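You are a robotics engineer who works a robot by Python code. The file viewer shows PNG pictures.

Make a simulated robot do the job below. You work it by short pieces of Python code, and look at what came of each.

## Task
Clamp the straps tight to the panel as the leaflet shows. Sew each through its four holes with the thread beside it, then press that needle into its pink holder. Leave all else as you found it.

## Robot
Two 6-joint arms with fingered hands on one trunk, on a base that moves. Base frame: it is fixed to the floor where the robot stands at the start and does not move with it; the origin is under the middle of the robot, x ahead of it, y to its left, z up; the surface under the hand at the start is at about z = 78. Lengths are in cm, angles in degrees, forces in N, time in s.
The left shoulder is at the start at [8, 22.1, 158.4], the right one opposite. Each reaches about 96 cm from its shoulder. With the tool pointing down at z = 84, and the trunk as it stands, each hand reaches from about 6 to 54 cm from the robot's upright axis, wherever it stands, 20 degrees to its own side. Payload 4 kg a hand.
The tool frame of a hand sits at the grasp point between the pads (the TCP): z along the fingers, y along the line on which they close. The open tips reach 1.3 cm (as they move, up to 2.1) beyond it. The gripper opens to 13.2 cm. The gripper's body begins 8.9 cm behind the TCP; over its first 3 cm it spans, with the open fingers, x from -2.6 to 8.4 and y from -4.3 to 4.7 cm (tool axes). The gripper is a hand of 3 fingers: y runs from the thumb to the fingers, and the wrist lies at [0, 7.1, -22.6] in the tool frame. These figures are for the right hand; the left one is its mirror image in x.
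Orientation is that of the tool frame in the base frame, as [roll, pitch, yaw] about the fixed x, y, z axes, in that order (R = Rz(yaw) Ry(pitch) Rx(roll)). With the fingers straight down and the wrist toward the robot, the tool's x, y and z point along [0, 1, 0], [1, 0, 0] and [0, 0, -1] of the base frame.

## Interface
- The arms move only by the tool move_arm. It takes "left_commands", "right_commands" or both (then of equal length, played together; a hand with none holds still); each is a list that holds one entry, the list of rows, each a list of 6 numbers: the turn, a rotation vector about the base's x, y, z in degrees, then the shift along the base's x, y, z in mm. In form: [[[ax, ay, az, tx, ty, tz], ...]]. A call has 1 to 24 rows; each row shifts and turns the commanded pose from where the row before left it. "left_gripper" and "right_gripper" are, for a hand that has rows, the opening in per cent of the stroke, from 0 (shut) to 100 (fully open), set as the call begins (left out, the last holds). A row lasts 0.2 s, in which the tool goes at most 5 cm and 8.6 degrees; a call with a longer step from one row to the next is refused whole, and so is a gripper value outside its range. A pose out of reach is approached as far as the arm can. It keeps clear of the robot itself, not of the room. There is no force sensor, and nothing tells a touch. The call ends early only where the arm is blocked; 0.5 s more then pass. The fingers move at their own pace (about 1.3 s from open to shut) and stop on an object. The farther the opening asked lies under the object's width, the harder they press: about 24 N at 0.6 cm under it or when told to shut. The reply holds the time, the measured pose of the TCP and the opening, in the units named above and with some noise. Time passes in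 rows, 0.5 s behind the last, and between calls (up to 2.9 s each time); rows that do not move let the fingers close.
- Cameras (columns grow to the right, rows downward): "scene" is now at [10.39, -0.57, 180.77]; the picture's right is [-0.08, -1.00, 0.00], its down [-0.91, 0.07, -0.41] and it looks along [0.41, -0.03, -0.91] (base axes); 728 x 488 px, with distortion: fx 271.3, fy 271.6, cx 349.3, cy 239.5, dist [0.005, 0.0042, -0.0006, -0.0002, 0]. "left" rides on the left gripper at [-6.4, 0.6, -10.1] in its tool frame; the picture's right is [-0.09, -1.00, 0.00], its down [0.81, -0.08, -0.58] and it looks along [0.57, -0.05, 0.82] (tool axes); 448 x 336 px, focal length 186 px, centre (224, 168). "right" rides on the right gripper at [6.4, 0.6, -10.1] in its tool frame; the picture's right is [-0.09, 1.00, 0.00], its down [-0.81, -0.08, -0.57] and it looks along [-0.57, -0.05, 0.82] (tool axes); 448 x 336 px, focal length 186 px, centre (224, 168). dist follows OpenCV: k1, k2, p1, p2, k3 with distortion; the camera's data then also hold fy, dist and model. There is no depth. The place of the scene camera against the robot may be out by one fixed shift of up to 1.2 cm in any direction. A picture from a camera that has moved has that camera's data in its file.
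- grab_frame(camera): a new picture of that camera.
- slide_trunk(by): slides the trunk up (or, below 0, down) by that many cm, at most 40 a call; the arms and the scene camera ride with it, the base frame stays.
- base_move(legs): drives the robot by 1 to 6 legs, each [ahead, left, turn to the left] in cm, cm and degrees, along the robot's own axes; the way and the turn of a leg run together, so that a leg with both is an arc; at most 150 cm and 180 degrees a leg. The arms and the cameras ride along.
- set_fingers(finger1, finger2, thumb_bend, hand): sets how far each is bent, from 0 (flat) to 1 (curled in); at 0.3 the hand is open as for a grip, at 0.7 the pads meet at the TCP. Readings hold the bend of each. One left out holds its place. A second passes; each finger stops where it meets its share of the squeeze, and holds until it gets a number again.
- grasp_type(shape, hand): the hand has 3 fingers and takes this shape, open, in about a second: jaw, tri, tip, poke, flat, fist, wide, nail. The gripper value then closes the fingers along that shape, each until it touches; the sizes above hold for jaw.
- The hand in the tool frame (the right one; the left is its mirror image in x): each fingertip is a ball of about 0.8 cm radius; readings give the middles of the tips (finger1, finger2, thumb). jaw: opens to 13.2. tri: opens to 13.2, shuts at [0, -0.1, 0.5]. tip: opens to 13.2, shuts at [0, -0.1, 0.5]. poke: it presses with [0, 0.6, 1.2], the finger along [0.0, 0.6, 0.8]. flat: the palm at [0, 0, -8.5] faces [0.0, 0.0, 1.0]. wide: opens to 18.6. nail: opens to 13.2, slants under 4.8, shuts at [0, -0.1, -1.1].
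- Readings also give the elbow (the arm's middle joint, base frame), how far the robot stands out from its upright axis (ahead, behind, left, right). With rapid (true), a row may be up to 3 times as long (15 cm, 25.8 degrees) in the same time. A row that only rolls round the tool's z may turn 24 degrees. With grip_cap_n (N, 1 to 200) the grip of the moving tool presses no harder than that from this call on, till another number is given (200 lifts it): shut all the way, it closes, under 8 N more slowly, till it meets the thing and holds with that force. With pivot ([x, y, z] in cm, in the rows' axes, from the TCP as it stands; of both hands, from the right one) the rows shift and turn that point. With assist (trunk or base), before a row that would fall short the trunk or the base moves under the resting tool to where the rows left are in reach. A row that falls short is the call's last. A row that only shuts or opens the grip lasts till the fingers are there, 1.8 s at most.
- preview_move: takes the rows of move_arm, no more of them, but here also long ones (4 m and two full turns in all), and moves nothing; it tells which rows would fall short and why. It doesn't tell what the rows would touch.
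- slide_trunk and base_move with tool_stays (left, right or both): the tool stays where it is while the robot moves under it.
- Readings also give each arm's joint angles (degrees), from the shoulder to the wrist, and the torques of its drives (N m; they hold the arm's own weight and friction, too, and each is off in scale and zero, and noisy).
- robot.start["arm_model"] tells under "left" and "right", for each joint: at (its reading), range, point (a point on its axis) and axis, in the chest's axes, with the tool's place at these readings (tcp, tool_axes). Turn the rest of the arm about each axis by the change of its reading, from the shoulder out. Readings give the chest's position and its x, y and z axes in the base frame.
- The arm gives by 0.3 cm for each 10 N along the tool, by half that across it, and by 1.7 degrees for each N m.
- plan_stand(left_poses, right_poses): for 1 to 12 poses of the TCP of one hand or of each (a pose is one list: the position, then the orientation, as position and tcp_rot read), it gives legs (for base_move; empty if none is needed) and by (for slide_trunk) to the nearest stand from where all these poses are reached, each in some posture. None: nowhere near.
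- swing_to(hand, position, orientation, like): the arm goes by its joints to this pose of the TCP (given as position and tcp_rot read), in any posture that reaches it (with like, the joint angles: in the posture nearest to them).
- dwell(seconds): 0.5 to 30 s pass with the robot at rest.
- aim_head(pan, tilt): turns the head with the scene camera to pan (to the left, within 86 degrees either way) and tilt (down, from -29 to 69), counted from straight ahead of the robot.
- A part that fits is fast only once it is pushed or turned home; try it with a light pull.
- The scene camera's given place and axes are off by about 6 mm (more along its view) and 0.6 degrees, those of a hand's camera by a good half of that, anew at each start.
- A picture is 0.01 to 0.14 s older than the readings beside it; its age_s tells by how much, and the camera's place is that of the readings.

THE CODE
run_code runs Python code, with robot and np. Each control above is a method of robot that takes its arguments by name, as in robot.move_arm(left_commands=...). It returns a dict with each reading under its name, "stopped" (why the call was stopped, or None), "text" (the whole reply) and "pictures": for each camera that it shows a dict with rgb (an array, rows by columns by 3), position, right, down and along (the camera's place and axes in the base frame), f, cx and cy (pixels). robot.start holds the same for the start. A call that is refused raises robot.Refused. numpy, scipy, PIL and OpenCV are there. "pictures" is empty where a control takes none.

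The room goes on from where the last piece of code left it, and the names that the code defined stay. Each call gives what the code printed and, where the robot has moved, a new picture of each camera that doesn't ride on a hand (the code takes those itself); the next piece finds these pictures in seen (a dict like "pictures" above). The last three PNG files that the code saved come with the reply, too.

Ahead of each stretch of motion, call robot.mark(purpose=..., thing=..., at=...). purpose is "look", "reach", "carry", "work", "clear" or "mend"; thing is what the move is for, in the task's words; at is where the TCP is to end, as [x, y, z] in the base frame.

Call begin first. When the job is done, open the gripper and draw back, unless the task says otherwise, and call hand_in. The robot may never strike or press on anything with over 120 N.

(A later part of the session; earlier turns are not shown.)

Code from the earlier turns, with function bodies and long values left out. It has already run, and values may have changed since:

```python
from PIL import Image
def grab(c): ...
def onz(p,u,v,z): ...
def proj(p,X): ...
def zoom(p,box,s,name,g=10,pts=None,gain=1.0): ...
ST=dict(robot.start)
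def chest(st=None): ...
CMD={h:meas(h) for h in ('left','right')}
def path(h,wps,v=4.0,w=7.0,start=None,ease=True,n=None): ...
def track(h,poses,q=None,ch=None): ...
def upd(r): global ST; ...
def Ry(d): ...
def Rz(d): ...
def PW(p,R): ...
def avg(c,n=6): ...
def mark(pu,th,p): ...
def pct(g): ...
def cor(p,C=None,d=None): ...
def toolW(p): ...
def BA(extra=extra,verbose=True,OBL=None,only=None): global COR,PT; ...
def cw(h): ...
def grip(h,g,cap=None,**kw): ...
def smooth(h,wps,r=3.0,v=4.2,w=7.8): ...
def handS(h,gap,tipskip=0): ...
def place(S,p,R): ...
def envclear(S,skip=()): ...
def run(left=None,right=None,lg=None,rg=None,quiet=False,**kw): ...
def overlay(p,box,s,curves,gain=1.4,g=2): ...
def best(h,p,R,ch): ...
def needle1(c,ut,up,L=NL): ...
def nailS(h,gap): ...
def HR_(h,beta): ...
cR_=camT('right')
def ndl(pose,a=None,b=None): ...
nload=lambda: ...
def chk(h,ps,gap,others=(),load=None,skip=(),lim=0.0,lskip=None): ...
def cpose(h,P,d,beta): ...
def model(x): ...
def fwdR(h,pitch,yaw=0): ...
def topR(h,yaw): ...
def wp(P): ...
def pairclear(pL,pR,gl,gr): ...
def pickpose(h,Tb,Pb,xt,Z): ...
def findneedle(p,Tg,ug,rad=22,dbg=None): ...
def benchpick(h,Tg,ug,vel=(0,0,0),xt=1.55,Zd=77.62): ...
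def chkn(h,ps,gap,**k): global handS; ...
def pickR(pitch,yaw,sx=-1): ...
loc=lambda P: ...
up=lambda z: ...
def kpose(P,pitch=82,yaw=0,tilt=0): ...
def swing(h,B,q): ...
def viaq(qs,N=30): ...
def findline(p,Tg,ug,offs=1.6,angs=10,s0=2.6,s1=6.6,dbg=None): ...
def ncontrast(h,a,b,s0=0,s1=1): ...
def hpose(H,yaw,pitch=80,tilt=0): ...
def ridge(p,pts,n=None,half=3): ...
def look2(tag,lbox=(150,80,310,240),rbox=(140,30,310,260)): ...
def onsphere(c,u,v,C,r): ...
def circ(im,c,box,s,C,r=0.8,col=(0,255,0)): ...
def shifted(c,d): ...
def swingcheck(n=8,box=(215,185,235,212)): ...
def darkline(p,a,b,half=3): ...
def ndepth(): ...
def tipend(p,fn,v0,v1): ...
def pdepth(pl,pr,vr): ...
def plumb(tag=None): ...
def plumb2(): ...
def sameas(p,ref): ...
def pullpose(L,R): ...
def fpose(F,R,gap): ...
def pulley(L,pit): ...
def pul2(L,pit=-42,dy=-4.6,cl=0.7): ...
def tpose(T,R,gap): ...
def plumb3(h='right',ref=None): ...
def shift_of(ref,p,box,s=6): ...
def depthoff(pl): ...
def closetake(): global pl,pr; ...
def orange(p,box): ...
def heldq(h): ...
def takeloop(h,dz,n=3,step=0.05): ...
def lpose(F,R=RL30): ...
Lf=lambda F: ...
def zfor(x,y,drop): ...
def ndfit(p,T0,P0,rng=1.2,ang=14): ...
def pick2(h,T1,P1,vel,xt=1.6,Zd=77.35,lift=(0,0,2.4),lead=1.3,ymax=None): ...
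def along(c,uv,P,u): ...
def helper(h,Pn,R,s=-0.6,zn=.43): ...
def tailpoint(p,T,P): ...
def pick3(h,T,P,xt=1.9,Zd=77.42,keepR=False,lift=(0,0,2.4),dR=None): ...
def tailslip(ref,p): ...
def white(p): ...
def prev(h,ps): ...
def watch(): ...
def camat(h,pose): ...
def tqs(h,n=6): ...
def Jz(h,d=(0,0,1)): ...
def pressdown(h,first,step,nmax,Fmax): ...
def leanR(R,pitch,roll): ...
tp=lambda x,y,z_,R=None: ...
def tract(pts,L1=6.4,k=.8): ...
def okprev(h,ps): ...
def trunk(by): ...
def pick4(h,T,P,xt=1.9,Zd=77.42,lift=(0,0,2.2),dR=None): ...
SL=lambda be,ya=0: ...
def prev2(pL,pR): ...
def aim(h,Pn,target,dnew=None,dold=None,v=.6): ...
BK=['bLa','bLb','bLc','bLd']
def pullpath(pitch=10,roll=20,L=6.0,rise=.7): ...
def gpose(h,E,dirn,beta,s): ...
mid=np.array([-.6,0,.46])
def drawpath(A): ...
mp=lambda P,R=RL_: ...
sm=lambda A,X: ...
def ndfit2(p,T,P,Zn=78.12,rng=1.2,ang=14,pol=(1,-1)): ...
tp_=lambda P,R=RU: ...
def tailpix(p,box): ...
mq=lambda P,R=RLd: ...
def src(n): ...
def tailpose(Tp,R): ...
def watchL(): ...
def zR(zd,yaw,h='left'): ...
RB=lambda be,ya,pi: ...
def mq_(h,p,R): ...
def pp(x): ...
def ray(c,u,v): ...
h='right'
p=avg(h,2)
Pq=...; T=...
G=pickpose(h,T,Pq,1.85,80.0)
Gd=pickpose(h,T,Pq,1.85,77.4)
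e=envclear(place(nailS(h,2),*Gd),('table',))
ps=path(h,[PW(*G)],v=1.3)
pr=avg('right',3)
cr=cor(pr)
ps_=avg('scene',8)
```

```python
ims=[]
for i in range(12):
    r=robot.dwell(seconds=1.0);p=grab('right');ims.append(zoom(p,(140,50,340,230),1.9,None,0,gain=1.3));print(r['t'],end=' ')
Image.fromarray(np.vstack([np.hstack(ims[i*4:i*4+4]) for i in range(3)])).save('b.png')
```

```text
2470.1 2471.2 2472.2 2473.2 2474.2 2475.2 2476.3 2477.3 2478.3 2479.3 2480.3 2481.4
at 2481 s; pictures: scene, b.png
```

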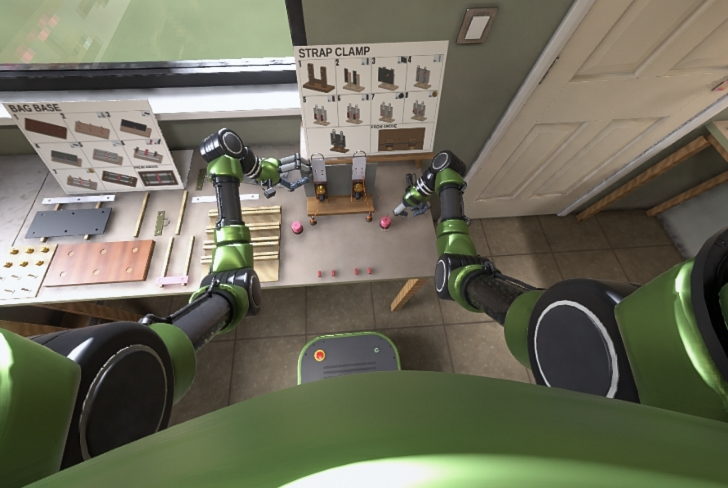

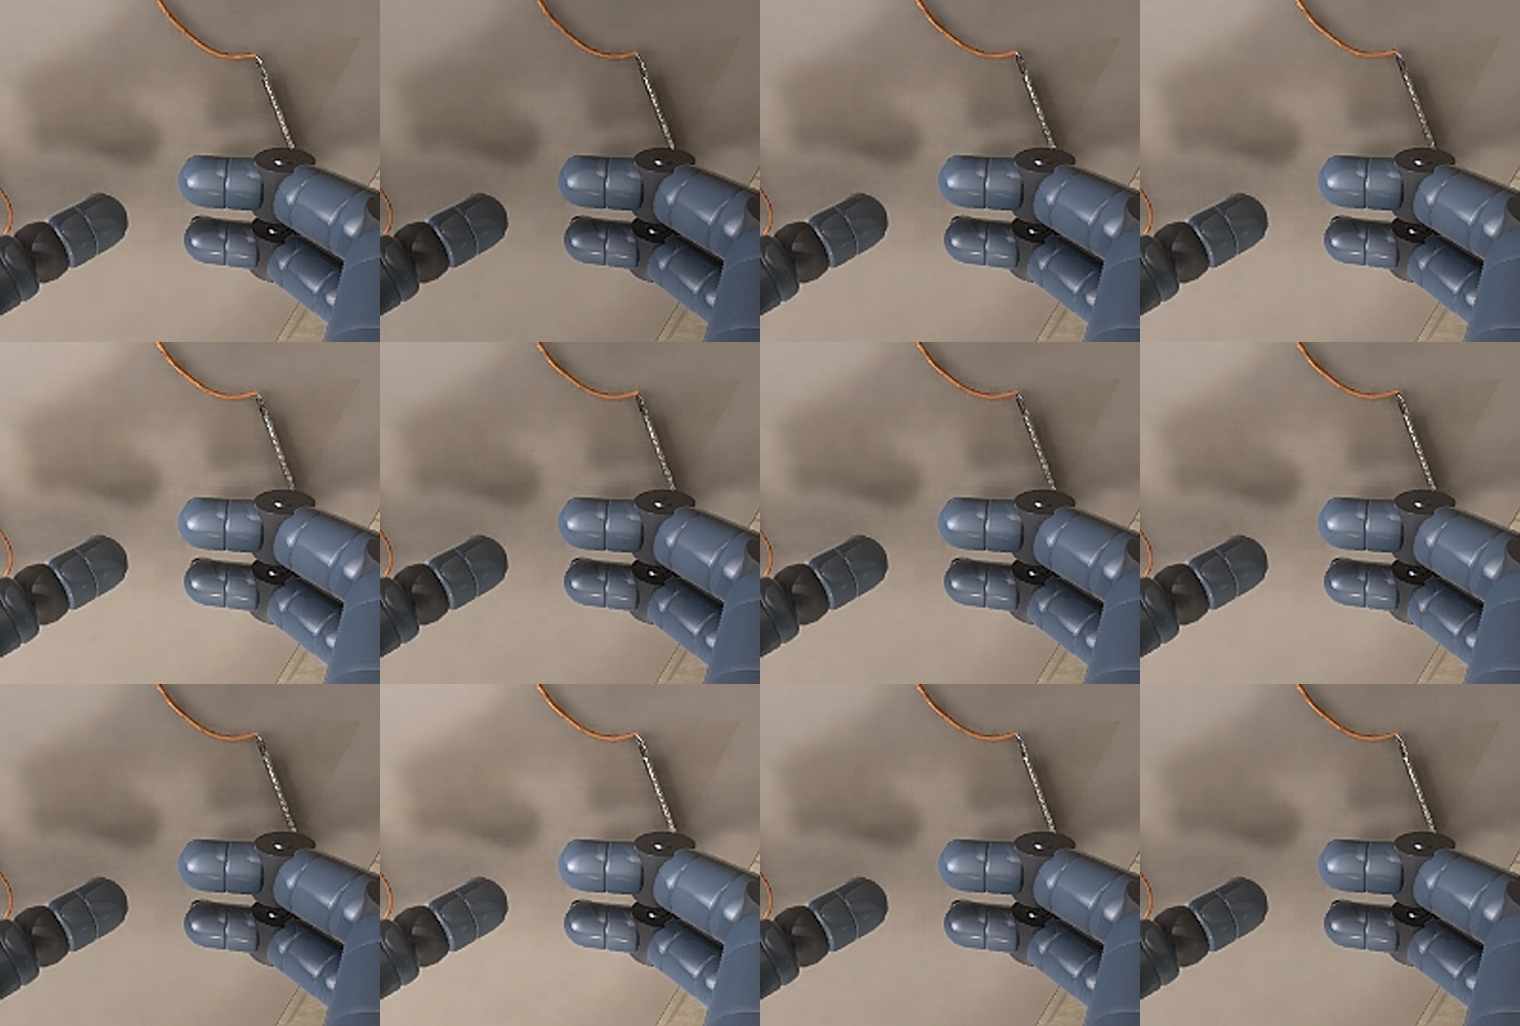

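```python
pr=avg('right',3);pr['d']=np.zeros(6);cr=cor(pr)
T=onz(cr,276,77.3,78.12);Pm=onz(cr,295,128,78.12);Pq=T+(Pm-T)/np.linalg.norm(Pm-T)*7.22;print(T,Pq,np.degrees(np.arctan2(*(T-Pq)[1::-1])))
for Z in (80,77.4): print(best('right',*pickpose('right',T,Pq,1.85,Z),chest())[:36])
Image.fromarray(overlay(pr,(240,50,320,140),9,[(proj(cr,np.linspace(T,Pq,8)),(0,255,0))],g=10)).save('b.png')
```

```text
[ 67.11 -39.51  78.12] [ 61.58 -44.15  78.12] 39.9896013143794
[12, 37, 41, 25, -110, 40] m5 | [12,
[12, 41, 30, 24, -102, 37] m12 | [12
at 2484 s; pictures: b.png
```

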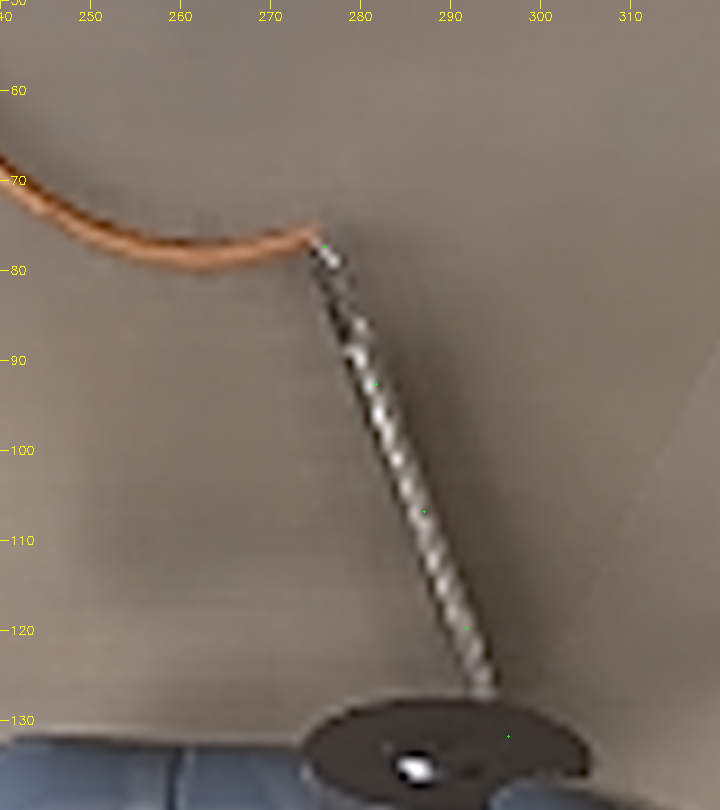

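```python
h='right'
T=onz(cr,275,76.3,78.12);Pm=onz(cr,293.6,127,78.12);Pq=T+(Pm-T)/np.linalg.norm(Pm-T)*7.22
G=pickpose(h,T,Pq,1.85,79.6)
ps=path(h,[PW(*G)],v=1.3,w=6);assert chkn(h,ps,1.8) and okprev(h,ps)
mark('reach','left needle (eye end)',np.r_[G[0][:2],77.4])
run(right=ps,quiet=True)
p=avg(h,2);t,R=toolW(p)
for pol in ((1,),(-1,)):
    try: T1,P1,sc=ndfit2(p,T,Pq,rng=.8,ang=8,pol=pol);print(pol,sc,R.T@(T1-t),R.T@(P1-t))
    except AssertionError: print('no tail',pol)
Image.fromarray(overlay(p,(160,80,290,230),6,[(proj(cor(p),np.linspace(T,Pq,8)),(0,255,0))],g=10)).save('b.png')
```

```text
right 6 rows env (np.float64(1.93), 'table', array([ 65.8, -40.7,  79.6])) other 9.0 load (9, '') margin 6 err 0.00
prev ok
fit 16.3 pol 1 tail shift -0.12
(1,) 16.305996 [ 1.85 -0.41  1.47] [-5.4  -0.42  1.49]
fit 7.6 pol -1 tail shift 2.16
no tail (-1,)
at 2489 s; pictures: scene, b.png
```

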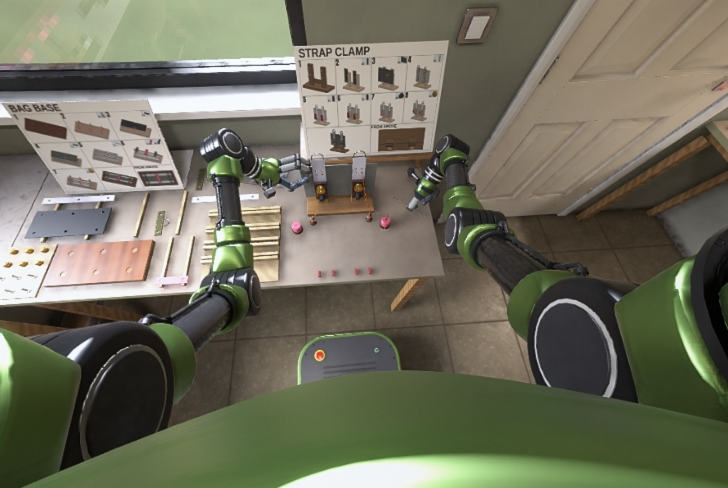

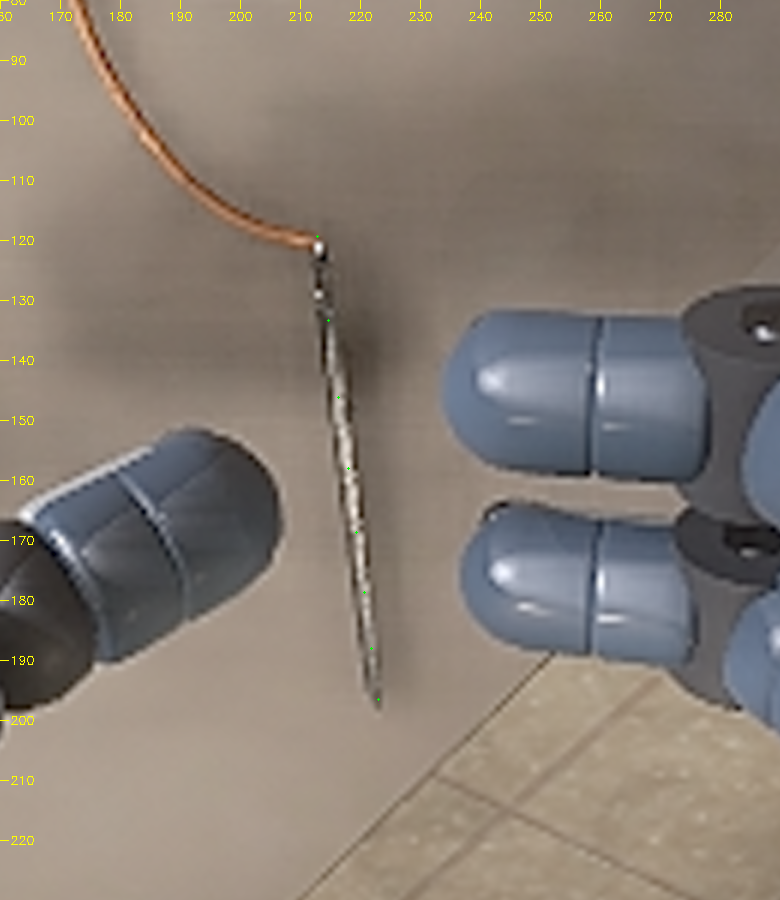

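```python
def pick5(h,T,P,xt=1.8,Zd=77.42,lift=(0,0,2.2)):
    p=avg(h,2);T,P,sc=ndfit2(p,T,P,rng=.7,ang=8,pol=(1,));assert sc>6;t,R=toolW(p);print('in tool',R.T@(T-t),R.T@(P-t));CMD[h]=PW(np.r_[t[:2],cw(h)[0][2]],cw(h)[1])
    G=pickpose(h,T,P,xt,Zd)
    run(**{h:[PW(np.r_[G[0][:2],z],G[1]) for z in (78.7,78.05,Zd)]},quiet=True,force=True,grip_cap_n=15)
    p0=avg(h,1);grip(h,0,cap=5,force=True)
    for i in range(3):
        if ST[h+'_finger_gap']<0.06: break
        run(**{h:[CMD[h]]*2},quiet=True,force=True)
    p1=avg(h,2)
    run(**{h:path(h,[PW(G[0]+lift,G[1])],v=0.8)},quiet=True,force=True);p2=avg(h,10);print(ST[h+'_fingertips'])
    Image.fromarray(np.hstack([zoom(q,(185,110,260,225),6.5,None,10,gain=1.3) for q in (p0,p1,p2)])).save('b.png');return p2
T1,P1,sc=ndfit2(p,T,Pq,rng=.8,ang=8,pol=(1,))
pr=pick5('right',T1,P1,xt=1.8)
```

```text
fit 16.3 pol 1 tail shift -0.12
fit 16.7 pol 1 tail shift -0.08
in tool [ 1.84 -0.38  1.46] [-5.41 -0.39  1.48]
t 2493.8 gap 0.52 [[1.23, 0.91, -1.05], [-1.24, 0.79, -1.09], [0.09, -1.1, -1.33]] [0.74, 0.74, 0.55]
[[1.18, 0.36, -1.12], [-1.2, 0.29, -1.07], [-0.02, -0.69, -1.33]]
at 2496 s; pictures: scene, b.png
```

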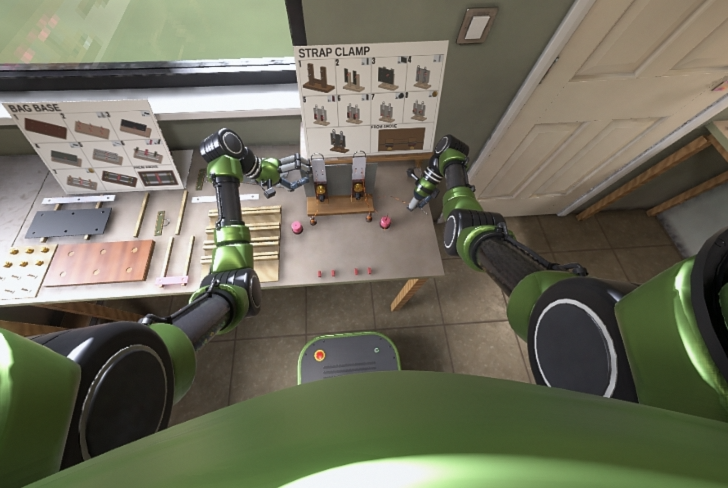

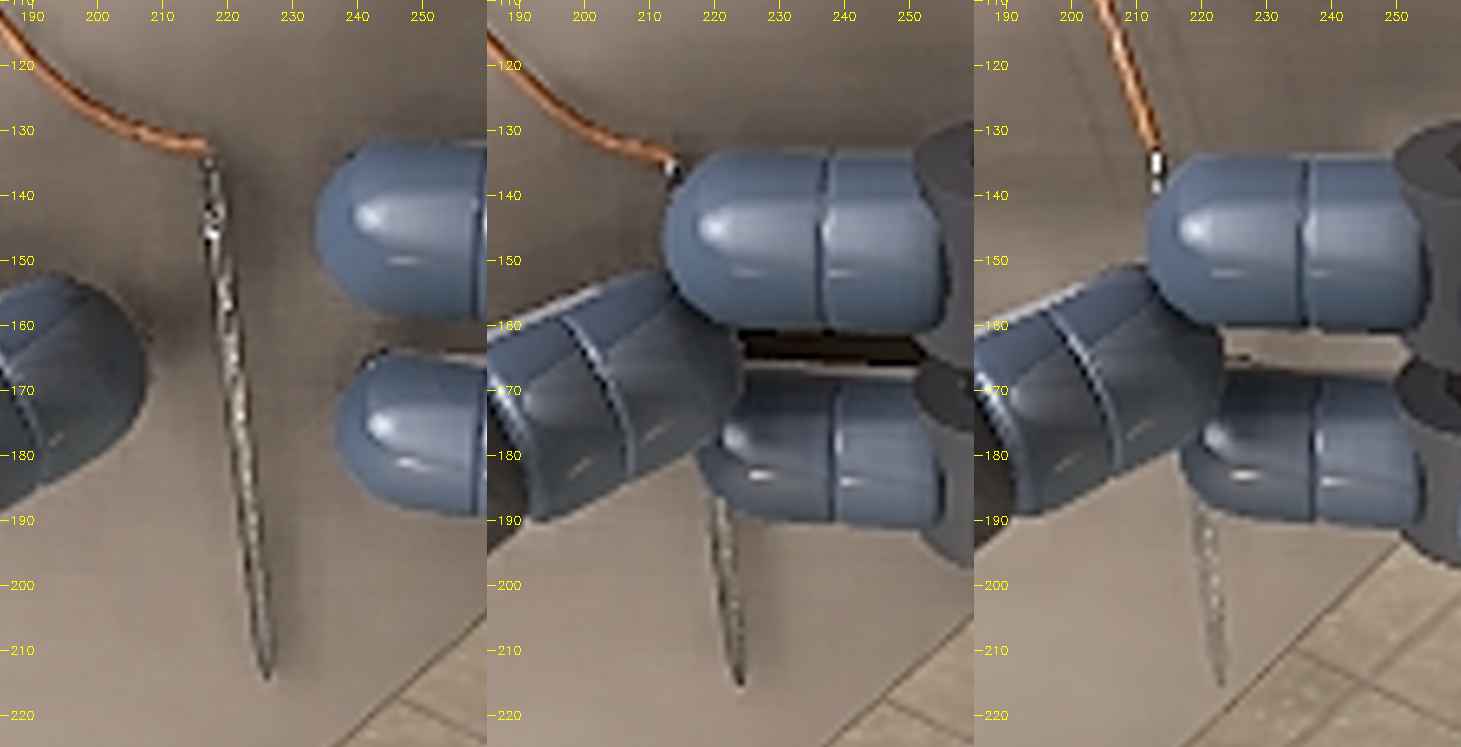

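```python
nT,nP=needle1(cR_,(213,133.3),(223.3,215.8),L=7.22);print(nT,nP)
Hb_=np.array([68.75,-7.5,99.2]);RU=Ry(-25)@Rz(-12)@HR_('right',-15)
ps=smooth('right',[(cw('right')[0]+[0.5,-.5,6],Ry(-14)@Rz(20)@HR_('right',-5)),tp_((70,-46,97),RU),tp_((72.5,-52.6,100),RU)],r=4,v=2.6)
print([round(float(np.linalg.norm(ndl(wp(x))[0]-Hb_)),1) for x in ps])
assert chkn('right',ps,0,load=nload()) and okprev('right',ps)
mark('work','pull the front stitch of the left strap tight',tp_((72.5,-54,100),RU)[0])
run(right=ps)
def watchF():
    pl,pr=avg('left',6),avg('right',4)
    Image.fromarray(np.hstack([zoom(pl,(200,120,290,200),10,None,10,gain=1.3),zoom(pr,(160,110,260,230),6.67,None,10,gain=1.3)[:800]])).save('b.png');return pl,pr
pl,pr=watchF()
```

```text
[ 1.86 -0.29 -0.7 ] [-5.36 -0.38 -0.7 ]
[36.7, 36.0, 35.5, 35.5, 35.7, 36.4, 37.2, 38.4, 40.1, 42.1, 44.2, 45.3]
right 12 rows env (np.float64(2.4), 'table', array([ 65.9, -40.8,  80.1])) other 9.0 load (np.float64(2.57), 'table', array([ 65.9, -40.8,  80.1])) margin 5 err 0.01
prev ok
t 2498.7
right W [ 71.16 -52.26  98.42] err [ 0.01  0.05 -0.12] rot err [ 0.11 -0.07 -0.08] gap 0.01 q [  33.6   28.6   77.    65.7 -102.3   73.6]
at 2499 s; pictures: scene, b.png
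```

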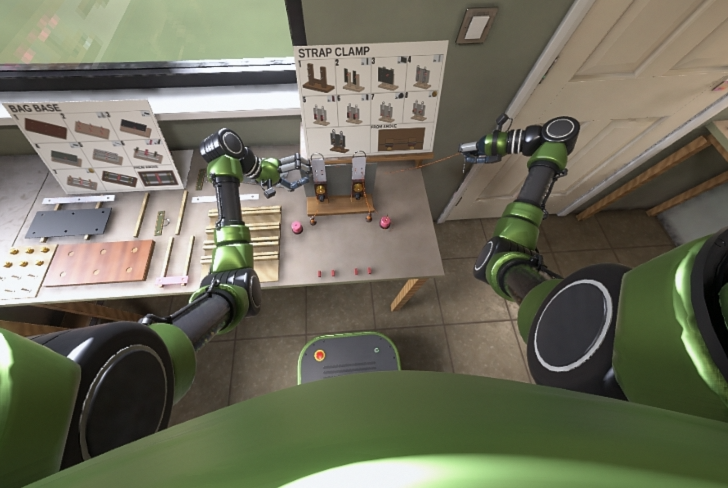

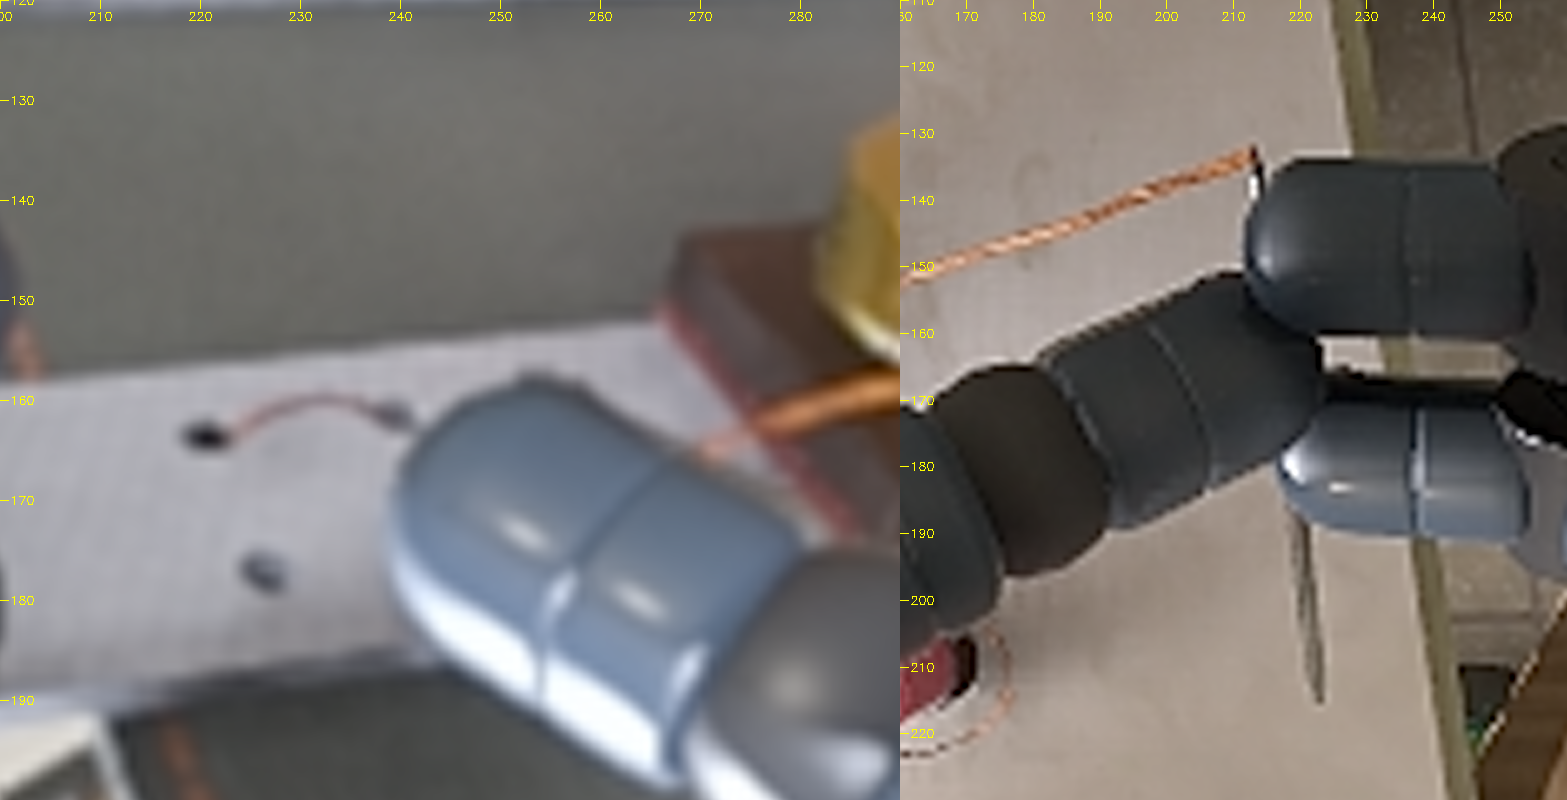

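```python
nT=np.array([1.85,-.27,-.48]);nP=np.array([-5.36,-.36,-.52])
Ha=np.array(PT['bLa']);dB=[-1,-.06,0];print(Ha)
for be in (-30,-22,-15):
    Gpre=cpose('right',(69.9,Ha[1]+.07,Ha[2]),dB,be);Gfin=cpose('right',(65.5,Ha[1]-.19,Ha[2]),dB,be);print(be,Gpre[0],best('right',*Gpre,chest())[:36],Gfin[0],envclear(place(nailS('right',0),*Gfin)),envclear(place(nailS('right',2.2),*Gfin)),envclear(place(nailS('right',0),*Gpre)))
Gpre=cpose('right',(69.9,Ha[1]+.07,Ha[2]),dB,-26);Gfin=cpose('right',(65.5,Ha[1]-.19,Ha[2]),dB,-26)
for pos,R_ in (((65.3,-3.2,103.3),Rz(5)@HR_('left',30)),((65.3,-2.5,103),Rz(5)@HR_('left',36)),((65.3,-3.5,102.5),Rz(5)@HR_('left',40))):
    G=(np.array(pos,float),R_);print(pos,best('left',*G,chest())[:34],'%.2f %s'%envclear(place(handS('left',2),*G)),pairclear([PW(*G)],[PW(*Gpre),PW(*Gfin)],2,0),camat('left',G)['position'].round(1),proj(camat('left',G),np.array([PT[k] for k in BK])).round(0).tolist())
RHf=Ry(-16)@Rz(44)@HR_('left',20);Q=np.array([66.5,-5.88,99.25]);Gh=(Q-RHf@mid,RHf);print(best('left',*Gh,chest())[:34],envclear(place(handS('left',1.4),*Gh)),pairclear([PW(*Gh)],[PW(*Gfin)],1.4,0))
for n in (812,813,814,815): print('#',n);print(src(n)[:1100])
```

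```text
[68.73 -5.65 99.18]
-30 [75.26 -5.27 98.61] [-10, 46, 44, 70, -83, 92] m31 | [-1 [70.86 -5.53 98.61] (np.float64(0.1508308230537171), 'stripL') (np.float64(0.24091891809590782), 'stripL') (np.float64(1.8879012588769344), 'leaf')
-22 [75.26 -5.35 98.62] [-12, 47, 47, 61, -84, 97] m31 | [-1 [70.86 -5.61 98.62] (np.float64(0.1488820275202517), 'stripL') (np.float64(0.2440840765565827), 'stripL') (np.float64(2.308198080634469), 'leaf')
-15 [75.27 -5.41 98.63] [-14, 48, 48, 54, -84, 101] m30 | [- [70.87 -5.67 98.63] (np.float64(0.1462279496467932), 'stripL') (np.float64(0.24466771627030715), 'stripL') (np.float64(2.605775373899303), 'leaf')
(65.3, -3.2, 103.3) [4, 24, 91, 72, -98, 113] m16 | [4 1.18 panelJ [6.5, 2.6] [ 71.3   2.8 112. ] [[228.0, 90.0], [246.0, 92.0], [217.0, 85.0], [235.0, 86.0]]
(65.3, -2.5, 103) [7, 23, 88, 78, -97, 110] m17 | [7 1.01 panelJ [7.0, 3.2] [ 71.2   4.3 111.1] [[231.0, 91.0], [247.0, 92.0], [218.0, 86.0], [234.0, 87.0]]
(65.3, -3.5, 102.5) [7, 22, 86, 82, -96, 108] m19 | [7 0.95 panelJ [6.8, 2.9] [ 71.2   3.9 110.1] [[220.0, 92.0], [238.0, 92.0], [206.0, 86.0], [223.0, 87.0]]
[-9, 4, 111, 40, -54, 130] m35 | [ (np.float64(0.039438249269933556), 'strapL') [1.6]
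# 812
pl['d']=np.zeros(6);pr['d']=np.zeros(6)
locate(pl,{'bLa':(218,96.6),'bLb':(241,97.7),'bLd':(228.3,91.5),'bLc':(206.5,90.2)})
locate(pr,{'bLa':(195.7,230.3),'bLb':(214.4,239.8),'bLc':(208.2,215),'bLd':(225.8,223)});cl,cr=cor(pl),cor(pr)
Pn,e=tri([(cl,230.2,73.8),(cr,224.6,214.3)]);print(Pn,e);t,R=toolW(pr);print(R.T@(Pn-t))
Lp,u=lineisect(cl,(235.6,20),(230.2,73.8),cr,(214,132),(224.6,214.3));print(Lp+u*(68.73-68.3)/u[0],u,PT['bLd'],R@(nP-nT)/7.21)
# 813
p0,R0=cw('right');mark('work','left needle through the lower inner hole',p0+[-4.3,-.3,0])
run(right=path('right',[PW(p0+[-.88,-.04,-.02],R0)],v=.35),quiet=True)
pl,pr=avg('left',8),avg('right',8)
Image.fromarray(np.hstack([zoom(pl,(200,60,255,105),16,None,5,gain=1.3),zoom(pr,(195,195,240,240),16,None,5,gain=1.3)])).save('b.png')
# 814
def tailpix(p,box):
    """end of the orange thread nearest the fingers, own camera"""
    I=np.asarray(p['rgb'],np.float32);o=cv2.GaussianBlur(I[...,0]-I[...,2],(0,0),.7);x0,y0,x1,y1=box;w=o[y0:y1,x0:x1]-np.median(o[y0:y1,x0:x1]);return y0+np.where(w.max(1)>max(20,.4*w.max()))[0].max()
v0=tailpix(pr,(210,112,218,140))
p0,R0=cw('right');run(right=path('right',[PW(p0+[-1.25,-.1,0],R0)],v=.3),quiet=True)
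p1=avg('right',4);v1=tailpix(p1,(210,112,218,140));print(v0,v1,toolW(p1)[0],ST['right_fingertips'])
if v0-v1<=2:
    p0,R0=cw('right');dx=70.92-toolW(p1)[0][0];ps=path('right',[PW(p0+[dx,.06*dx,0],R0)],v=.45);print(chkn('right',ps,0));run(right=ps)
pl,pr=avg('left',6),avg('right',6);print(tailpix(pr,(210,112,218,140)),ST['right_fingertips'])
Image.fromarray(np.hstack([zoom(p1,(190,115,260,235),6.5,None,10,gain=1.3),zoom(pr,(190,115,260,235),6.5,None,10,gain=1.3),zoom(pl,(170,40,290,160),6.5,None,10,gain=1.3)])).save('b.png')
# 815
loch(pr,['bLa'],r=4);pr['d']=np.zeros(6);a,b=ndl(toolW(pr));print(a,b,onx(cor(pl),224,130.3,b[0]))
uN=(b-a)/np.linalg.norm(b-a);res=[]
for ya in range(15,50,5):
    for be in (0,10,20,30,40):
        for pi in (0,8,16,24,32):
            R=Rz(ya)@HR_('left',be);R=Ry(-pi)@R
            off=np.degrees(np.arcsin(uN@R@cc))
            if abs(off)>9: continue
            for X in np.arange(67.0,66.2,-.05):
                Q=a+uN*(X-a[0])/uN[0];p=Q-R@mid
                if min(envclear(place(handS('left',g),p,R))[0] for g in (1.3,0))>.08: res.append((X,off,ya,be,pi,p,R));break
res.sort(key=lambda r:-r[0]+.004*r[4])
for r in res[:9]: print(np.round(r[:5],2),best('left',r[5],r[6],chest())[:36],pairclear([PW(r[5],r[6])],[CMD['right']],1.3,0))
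at 2499 s; pictures: none, as the robot has not moved
```

```python
GLw=(np.array([65.3,-3.2,103.3]),Rz(5)@HR_('left',30))
G,Rc=cw('right')
pR0=path('right',[PW(G+[.1,-1.5,.05],Rc)],v=.5);CM=CMD['right'];CMD['right']=pR0[-1]
pR=smooth('right',[((74.5,-35,101.5),Ry(-12)@HR_('right',-20)),((76,-13,100.8),Ry(-4)@Gpre[1]),Gpre],r=4,v=3.4);ok=chkn('right',pR,0,load=nload());CMD['right']=CM
pL=smooth('left',[((62.5,2,101),SL(85,18)),((61.5,2.5,102),fwdR('left',80,-50)),((62.5,-1,104),fwdR('left',45,-25)),GLw],r=3,v=3.5,w=8.3)
pc=pairclear(pL,pR,2,0);e=envclear(place(handS('left',13),*cw('left')));print(len(pL),len(pR),min(pc),e)
assert ok and chk('left',pL,2.5) and chk('left',pL[:4],9) and min(pc)>2 and okprev('left',pL) and okprev('right',pR0+pR) and e[0]>.4
mark('work','pull the front stitch of the left strap tight',wp(pR0[-1])[0])
run(right=pR0,quiet=True);pl,pr=watchF()
```

```text
right 16 rows env (np.float64(2.11), 'leaf', array([75.3, -5.3, 98.6])) other 9.0 load (np.float64(1.03), 'stripL', array([75.3, -5.3, 98.6])) margin 10 err 0.00
26 16 6.5 (np.float64(1.0262214567662615), 'ring2L')
left 26 rows env (np.float64(1.14), 'panelJ', array([ 65.3,  -3.2, 103.3])) other 9.0 load (9, '') margin 1 err 0.00
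Traceback (most recent call last):
  File "code894", line 7, in <module>
    assert ok and chk('left',pL,2.5) and chk('left',pL[:4],9) and min(pc)>2 and okprev('left',pL) and okprev('right',pR0+pR) and e[0]>.4
           ^^^^^^^^^^^^^^^^^^^^^^^^^^^^^^^^^^^^^^^^^^^^^^^^^^^^^^^^^^^^^^^^^^^^^^^^^^^^^^^^^^^^^^^^^^^^^^^^^^^^^^^^^^^^^^^^^^^^^^^^^^^^^
AssertionError
at 2499 s; pictures: none, as the robot has not moved
```

```python
print(track('left',pL)[0][::3].round(0).tolist())
for wl in ([((64,3,99.5),SL(85,20)),((62.5,3,100),fwdR('left',80,-50)),((62.5,-1,103.5),fwdR('left',45,-25)),GLw],
           [((63,3,100),SL(88,24)),((62,3,100.5),fwdR('left',80,-42)),((62.5,-1,103.5),fwdR('left',48,-18)),GLw]):
    pL=smooth('left',wl,r=3,v=3.5,w=8.3);print(chk('left',pL,2.5),chk('left',pL[:4],9))
```

```text
[[7.0, 19.0, 88.0, 36.0, -104.0, -82.0], [16.0, 12.0, 92.0, 48.0, -105.0, -69.0], [18.0, 11.0, 90.0, 57.0, -111.0, -47.0], [18.0, 10.0, 90.0, 68.0, -114.0, -23.0], [18.0, 7.0, 95.0, 78.0, -112.0, 4.0], [14.0, 3.0, 107.0, 76.0, -103.0, 35.0], [5.0, 7.0, 114.0, 62.0, -100.0, 67.0], [3.0, 16.0, 106.0, 64.0, -101.0, 92.0], [4.0, 23.0, 93.0, 71.0, -99.0, 111.0]]
left 26 rows env (np.float64(1.09), 'strapL', array([ 64.7,  -3.8, 100.5])) other 9.0 load (9, '') margin 2 err 0.00
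left 4 rows env (np.float64(1.06), 'strapL', array([ 64.7,  -3.8, 100.5])) other 9.0 load (9, '') margin 12 err 0.00
True True
left 26 rows env (np.float64(1.14), 'panelJ', array([ 65.3,  -3.2, 103.3])) other 9.0 load (9, '') margin 9 err 0.00
left 4 rows env (np.float64(1.14), 'strapL', array([ 64.6,  -3.9, 100.5])) other 9.0 load (9, '') margin 12 err 0.00
True True
at 2499 s; pictures: none, as the robot has not moved
```

```python
pc=pairclear(pL,pR,2,0);print(min(pc))
assert min(pc)>2 and okprev('left',pL[:24]) and okprev('right',pR0+pR)
mark('work','pull the front stitch of the left strap tight',wp(pR0[-1])[0])
run(right=pR0,quiet=True);pl,pr=watchF()
```

```text
6.5
prev ok
prev ok
at 2501 s; pictures: scene, b.png
```

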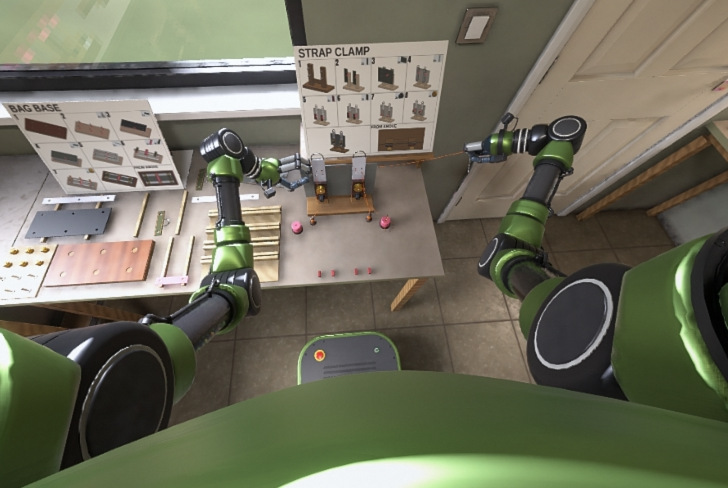

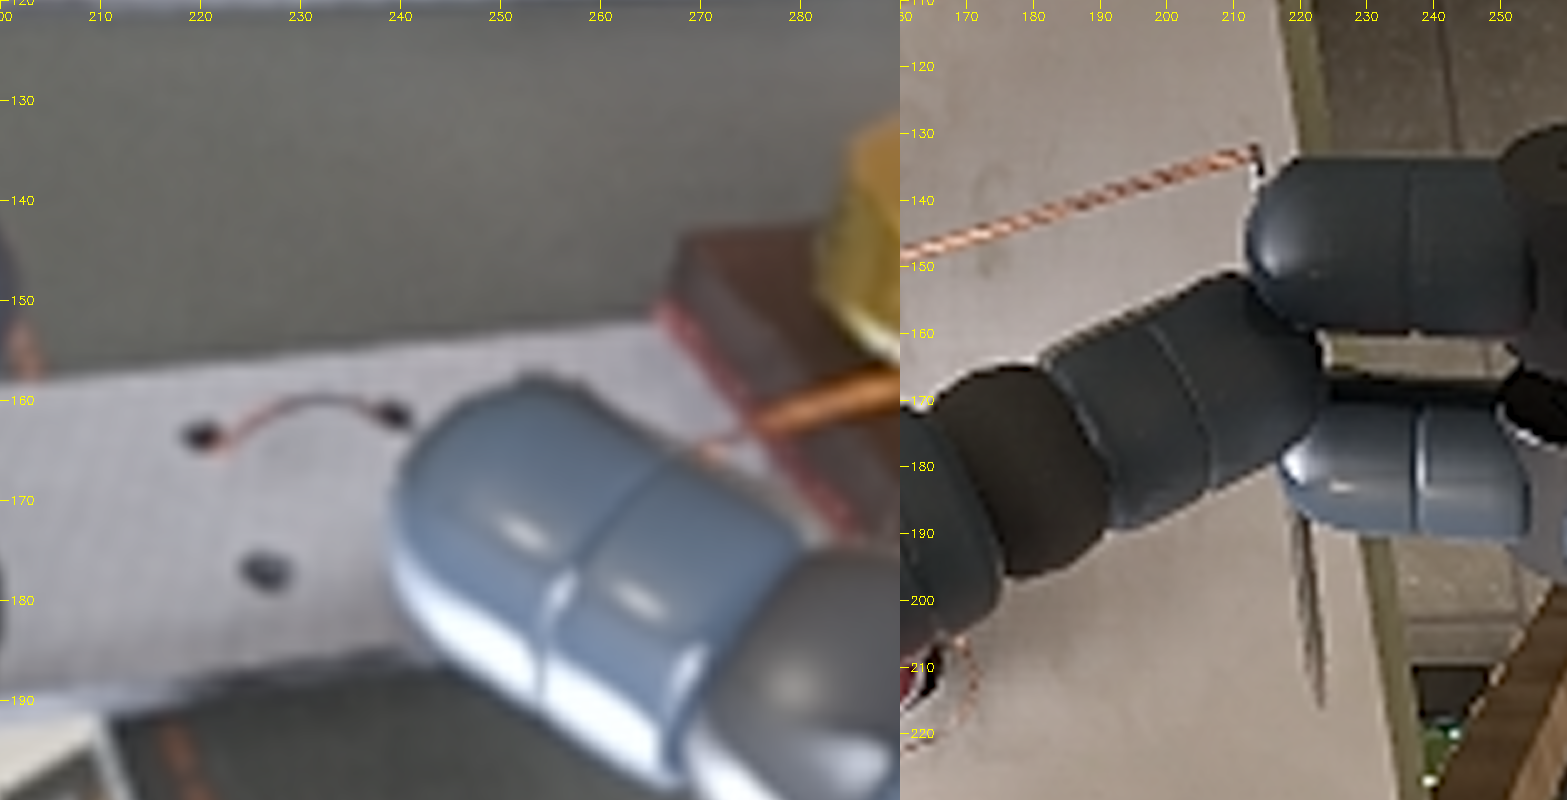

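```python
mark('carry','left needle to the back of the upper outer hole',Gpre[0])
upd(robot.grasp_type(shape='jaw',hand='left'))
pR2=[CMD['right']]*4+pR
pR2=smooth('right',[((74.5,-35,101.5),Ry(-12)@HR_('right',-20)),((76,-13,100.8),Ry(-4)@Gpre[1]),Gpre],r=4,v=2.3)
pL=smooth('left',wl,r=3,v=3.5,w=8.55);print(len(pL),len(pR2),min(pairclear(pL,pR2,2,0)))
run(left=pL,right=pR2,lg=pct(2.0),grip_cap_n=5)
pl,pr=avg('left',10),avg('right',10)
Image.fromarray(np.hstack([zoom(pl,(160,10,320,150),6,None,10,gain=1.3),zoom(pr,(160,120,300,260),6,None,10,gain=1.3)])).save('b.png')
for p in (pl,pr): p['d']=np.zeros(6);print(proj(cor(p),np.array([PT[k] for k in BK])).round(1).tolist())
Image.fromarray(np.hstack([zoom(pl,(0,0,448,336),2,None,20),zoom(pr,(0,0,448,336),2,None,20)])).save('a.png')
```

```text
25 23 6.5
t 2508.4
left W [ 65.39  -3.23 103.15] err [ 0.09 -0.03 -0.15] rot err [0.11 0.   0.07] gap 2.2 q [  4.2  23.2  92.2  71.5 -98.3 113.7]
right W [75.27 -5.3  98.54] err [ 0.01  0.01 -0.08] rot err [-0.08 -0.19 -0.05] gap 0.01 q [-11.1  45.   49.3  65.2 -83.9  96.3]
[[228.5, 92.0], [247.1, 93.3], [217.5, 86.4], [235.3, 88.0]]
[[224.3, 224.3], [244.2, 232.3], [233.1, 209.5], [251.8, 216.2]]
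at 2508 s; pictures: scene, b.png, a.png
```

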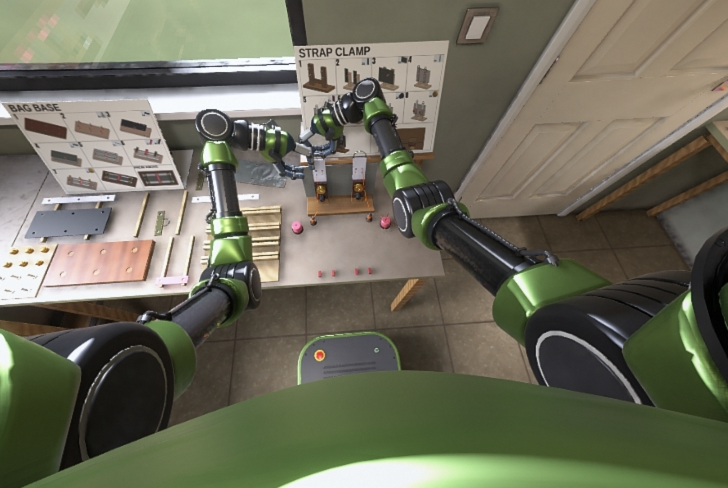

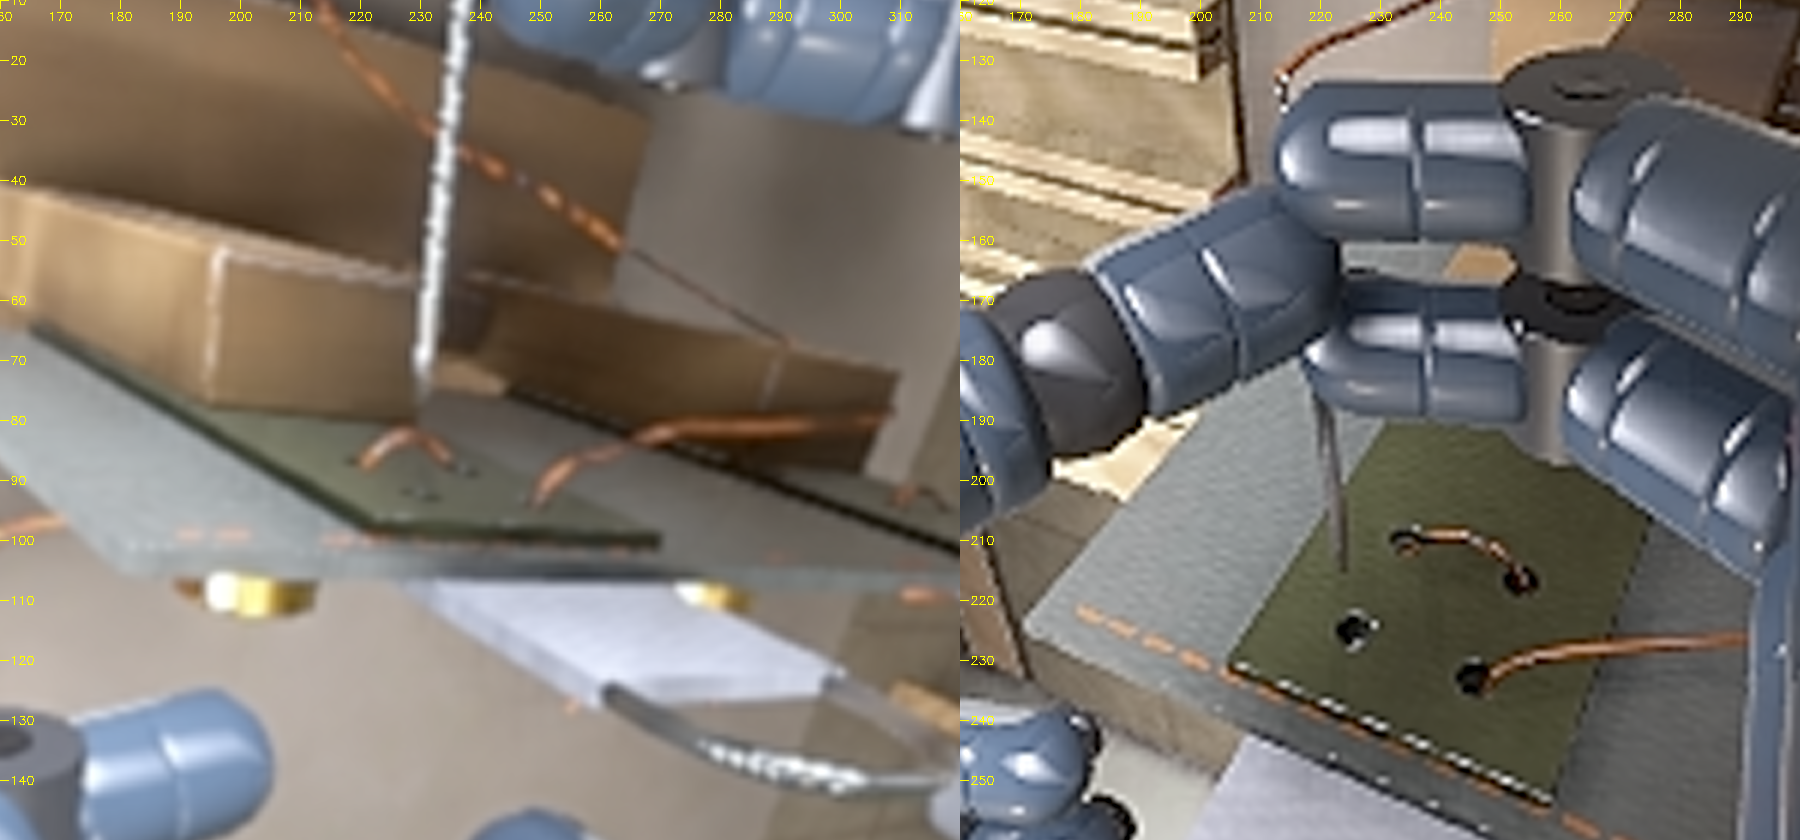

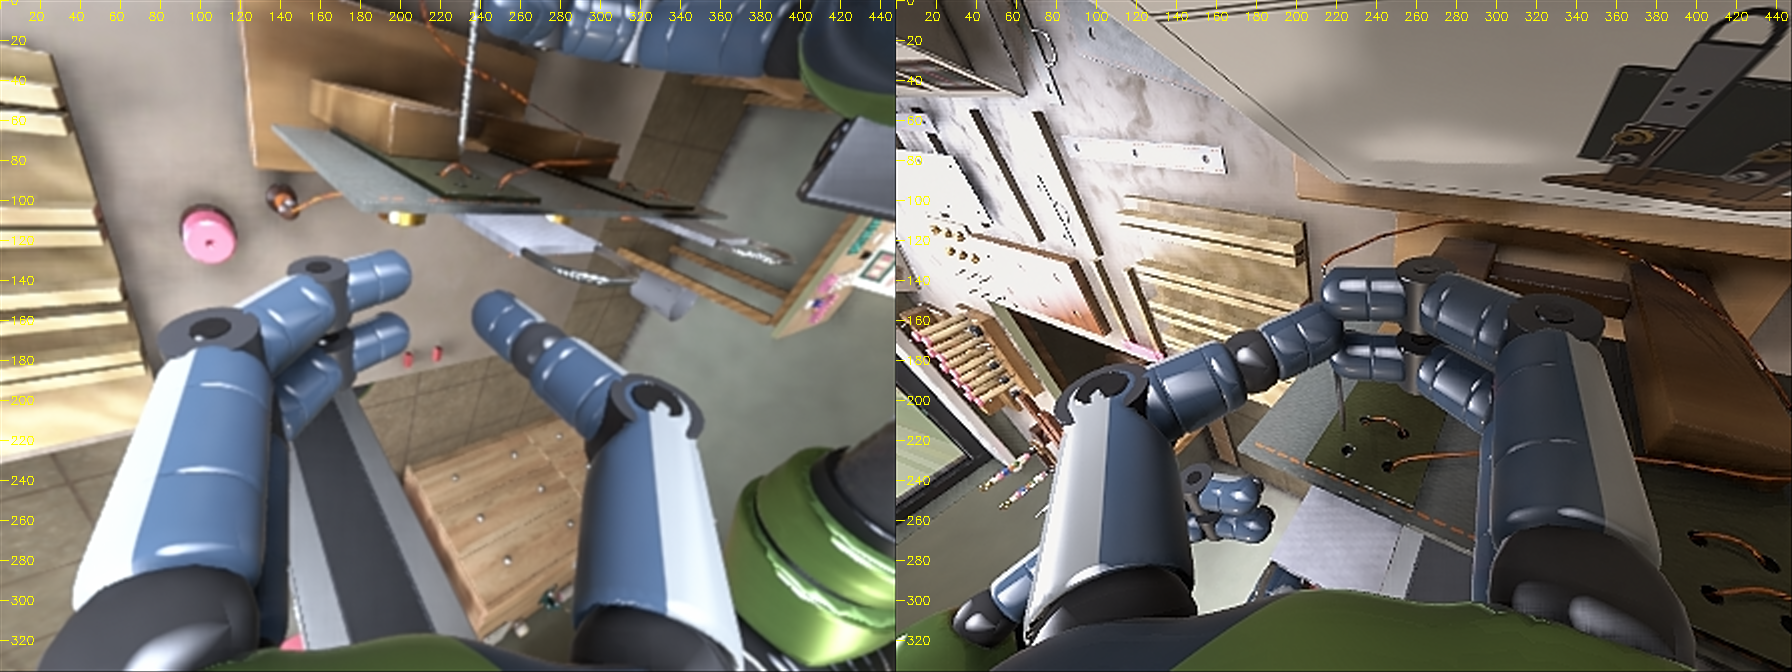

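```python
Image.fromarray(zoom(pr,(280,90,448,330),4.5,None,20,gain=1.7)).save('a.png')
Image.fromarray(zoom(pl,(200,0,380,120),7,None,20,gain=1.6)).save('b.png')
ps_=avg('scene',10);Image.fromarray(zoom(ps_,(330,140,410,220),10,None,10,gain=1.5)).save('c.png')
```

```text
at 2508 s; pictures: a.png, b.png, c.png
```

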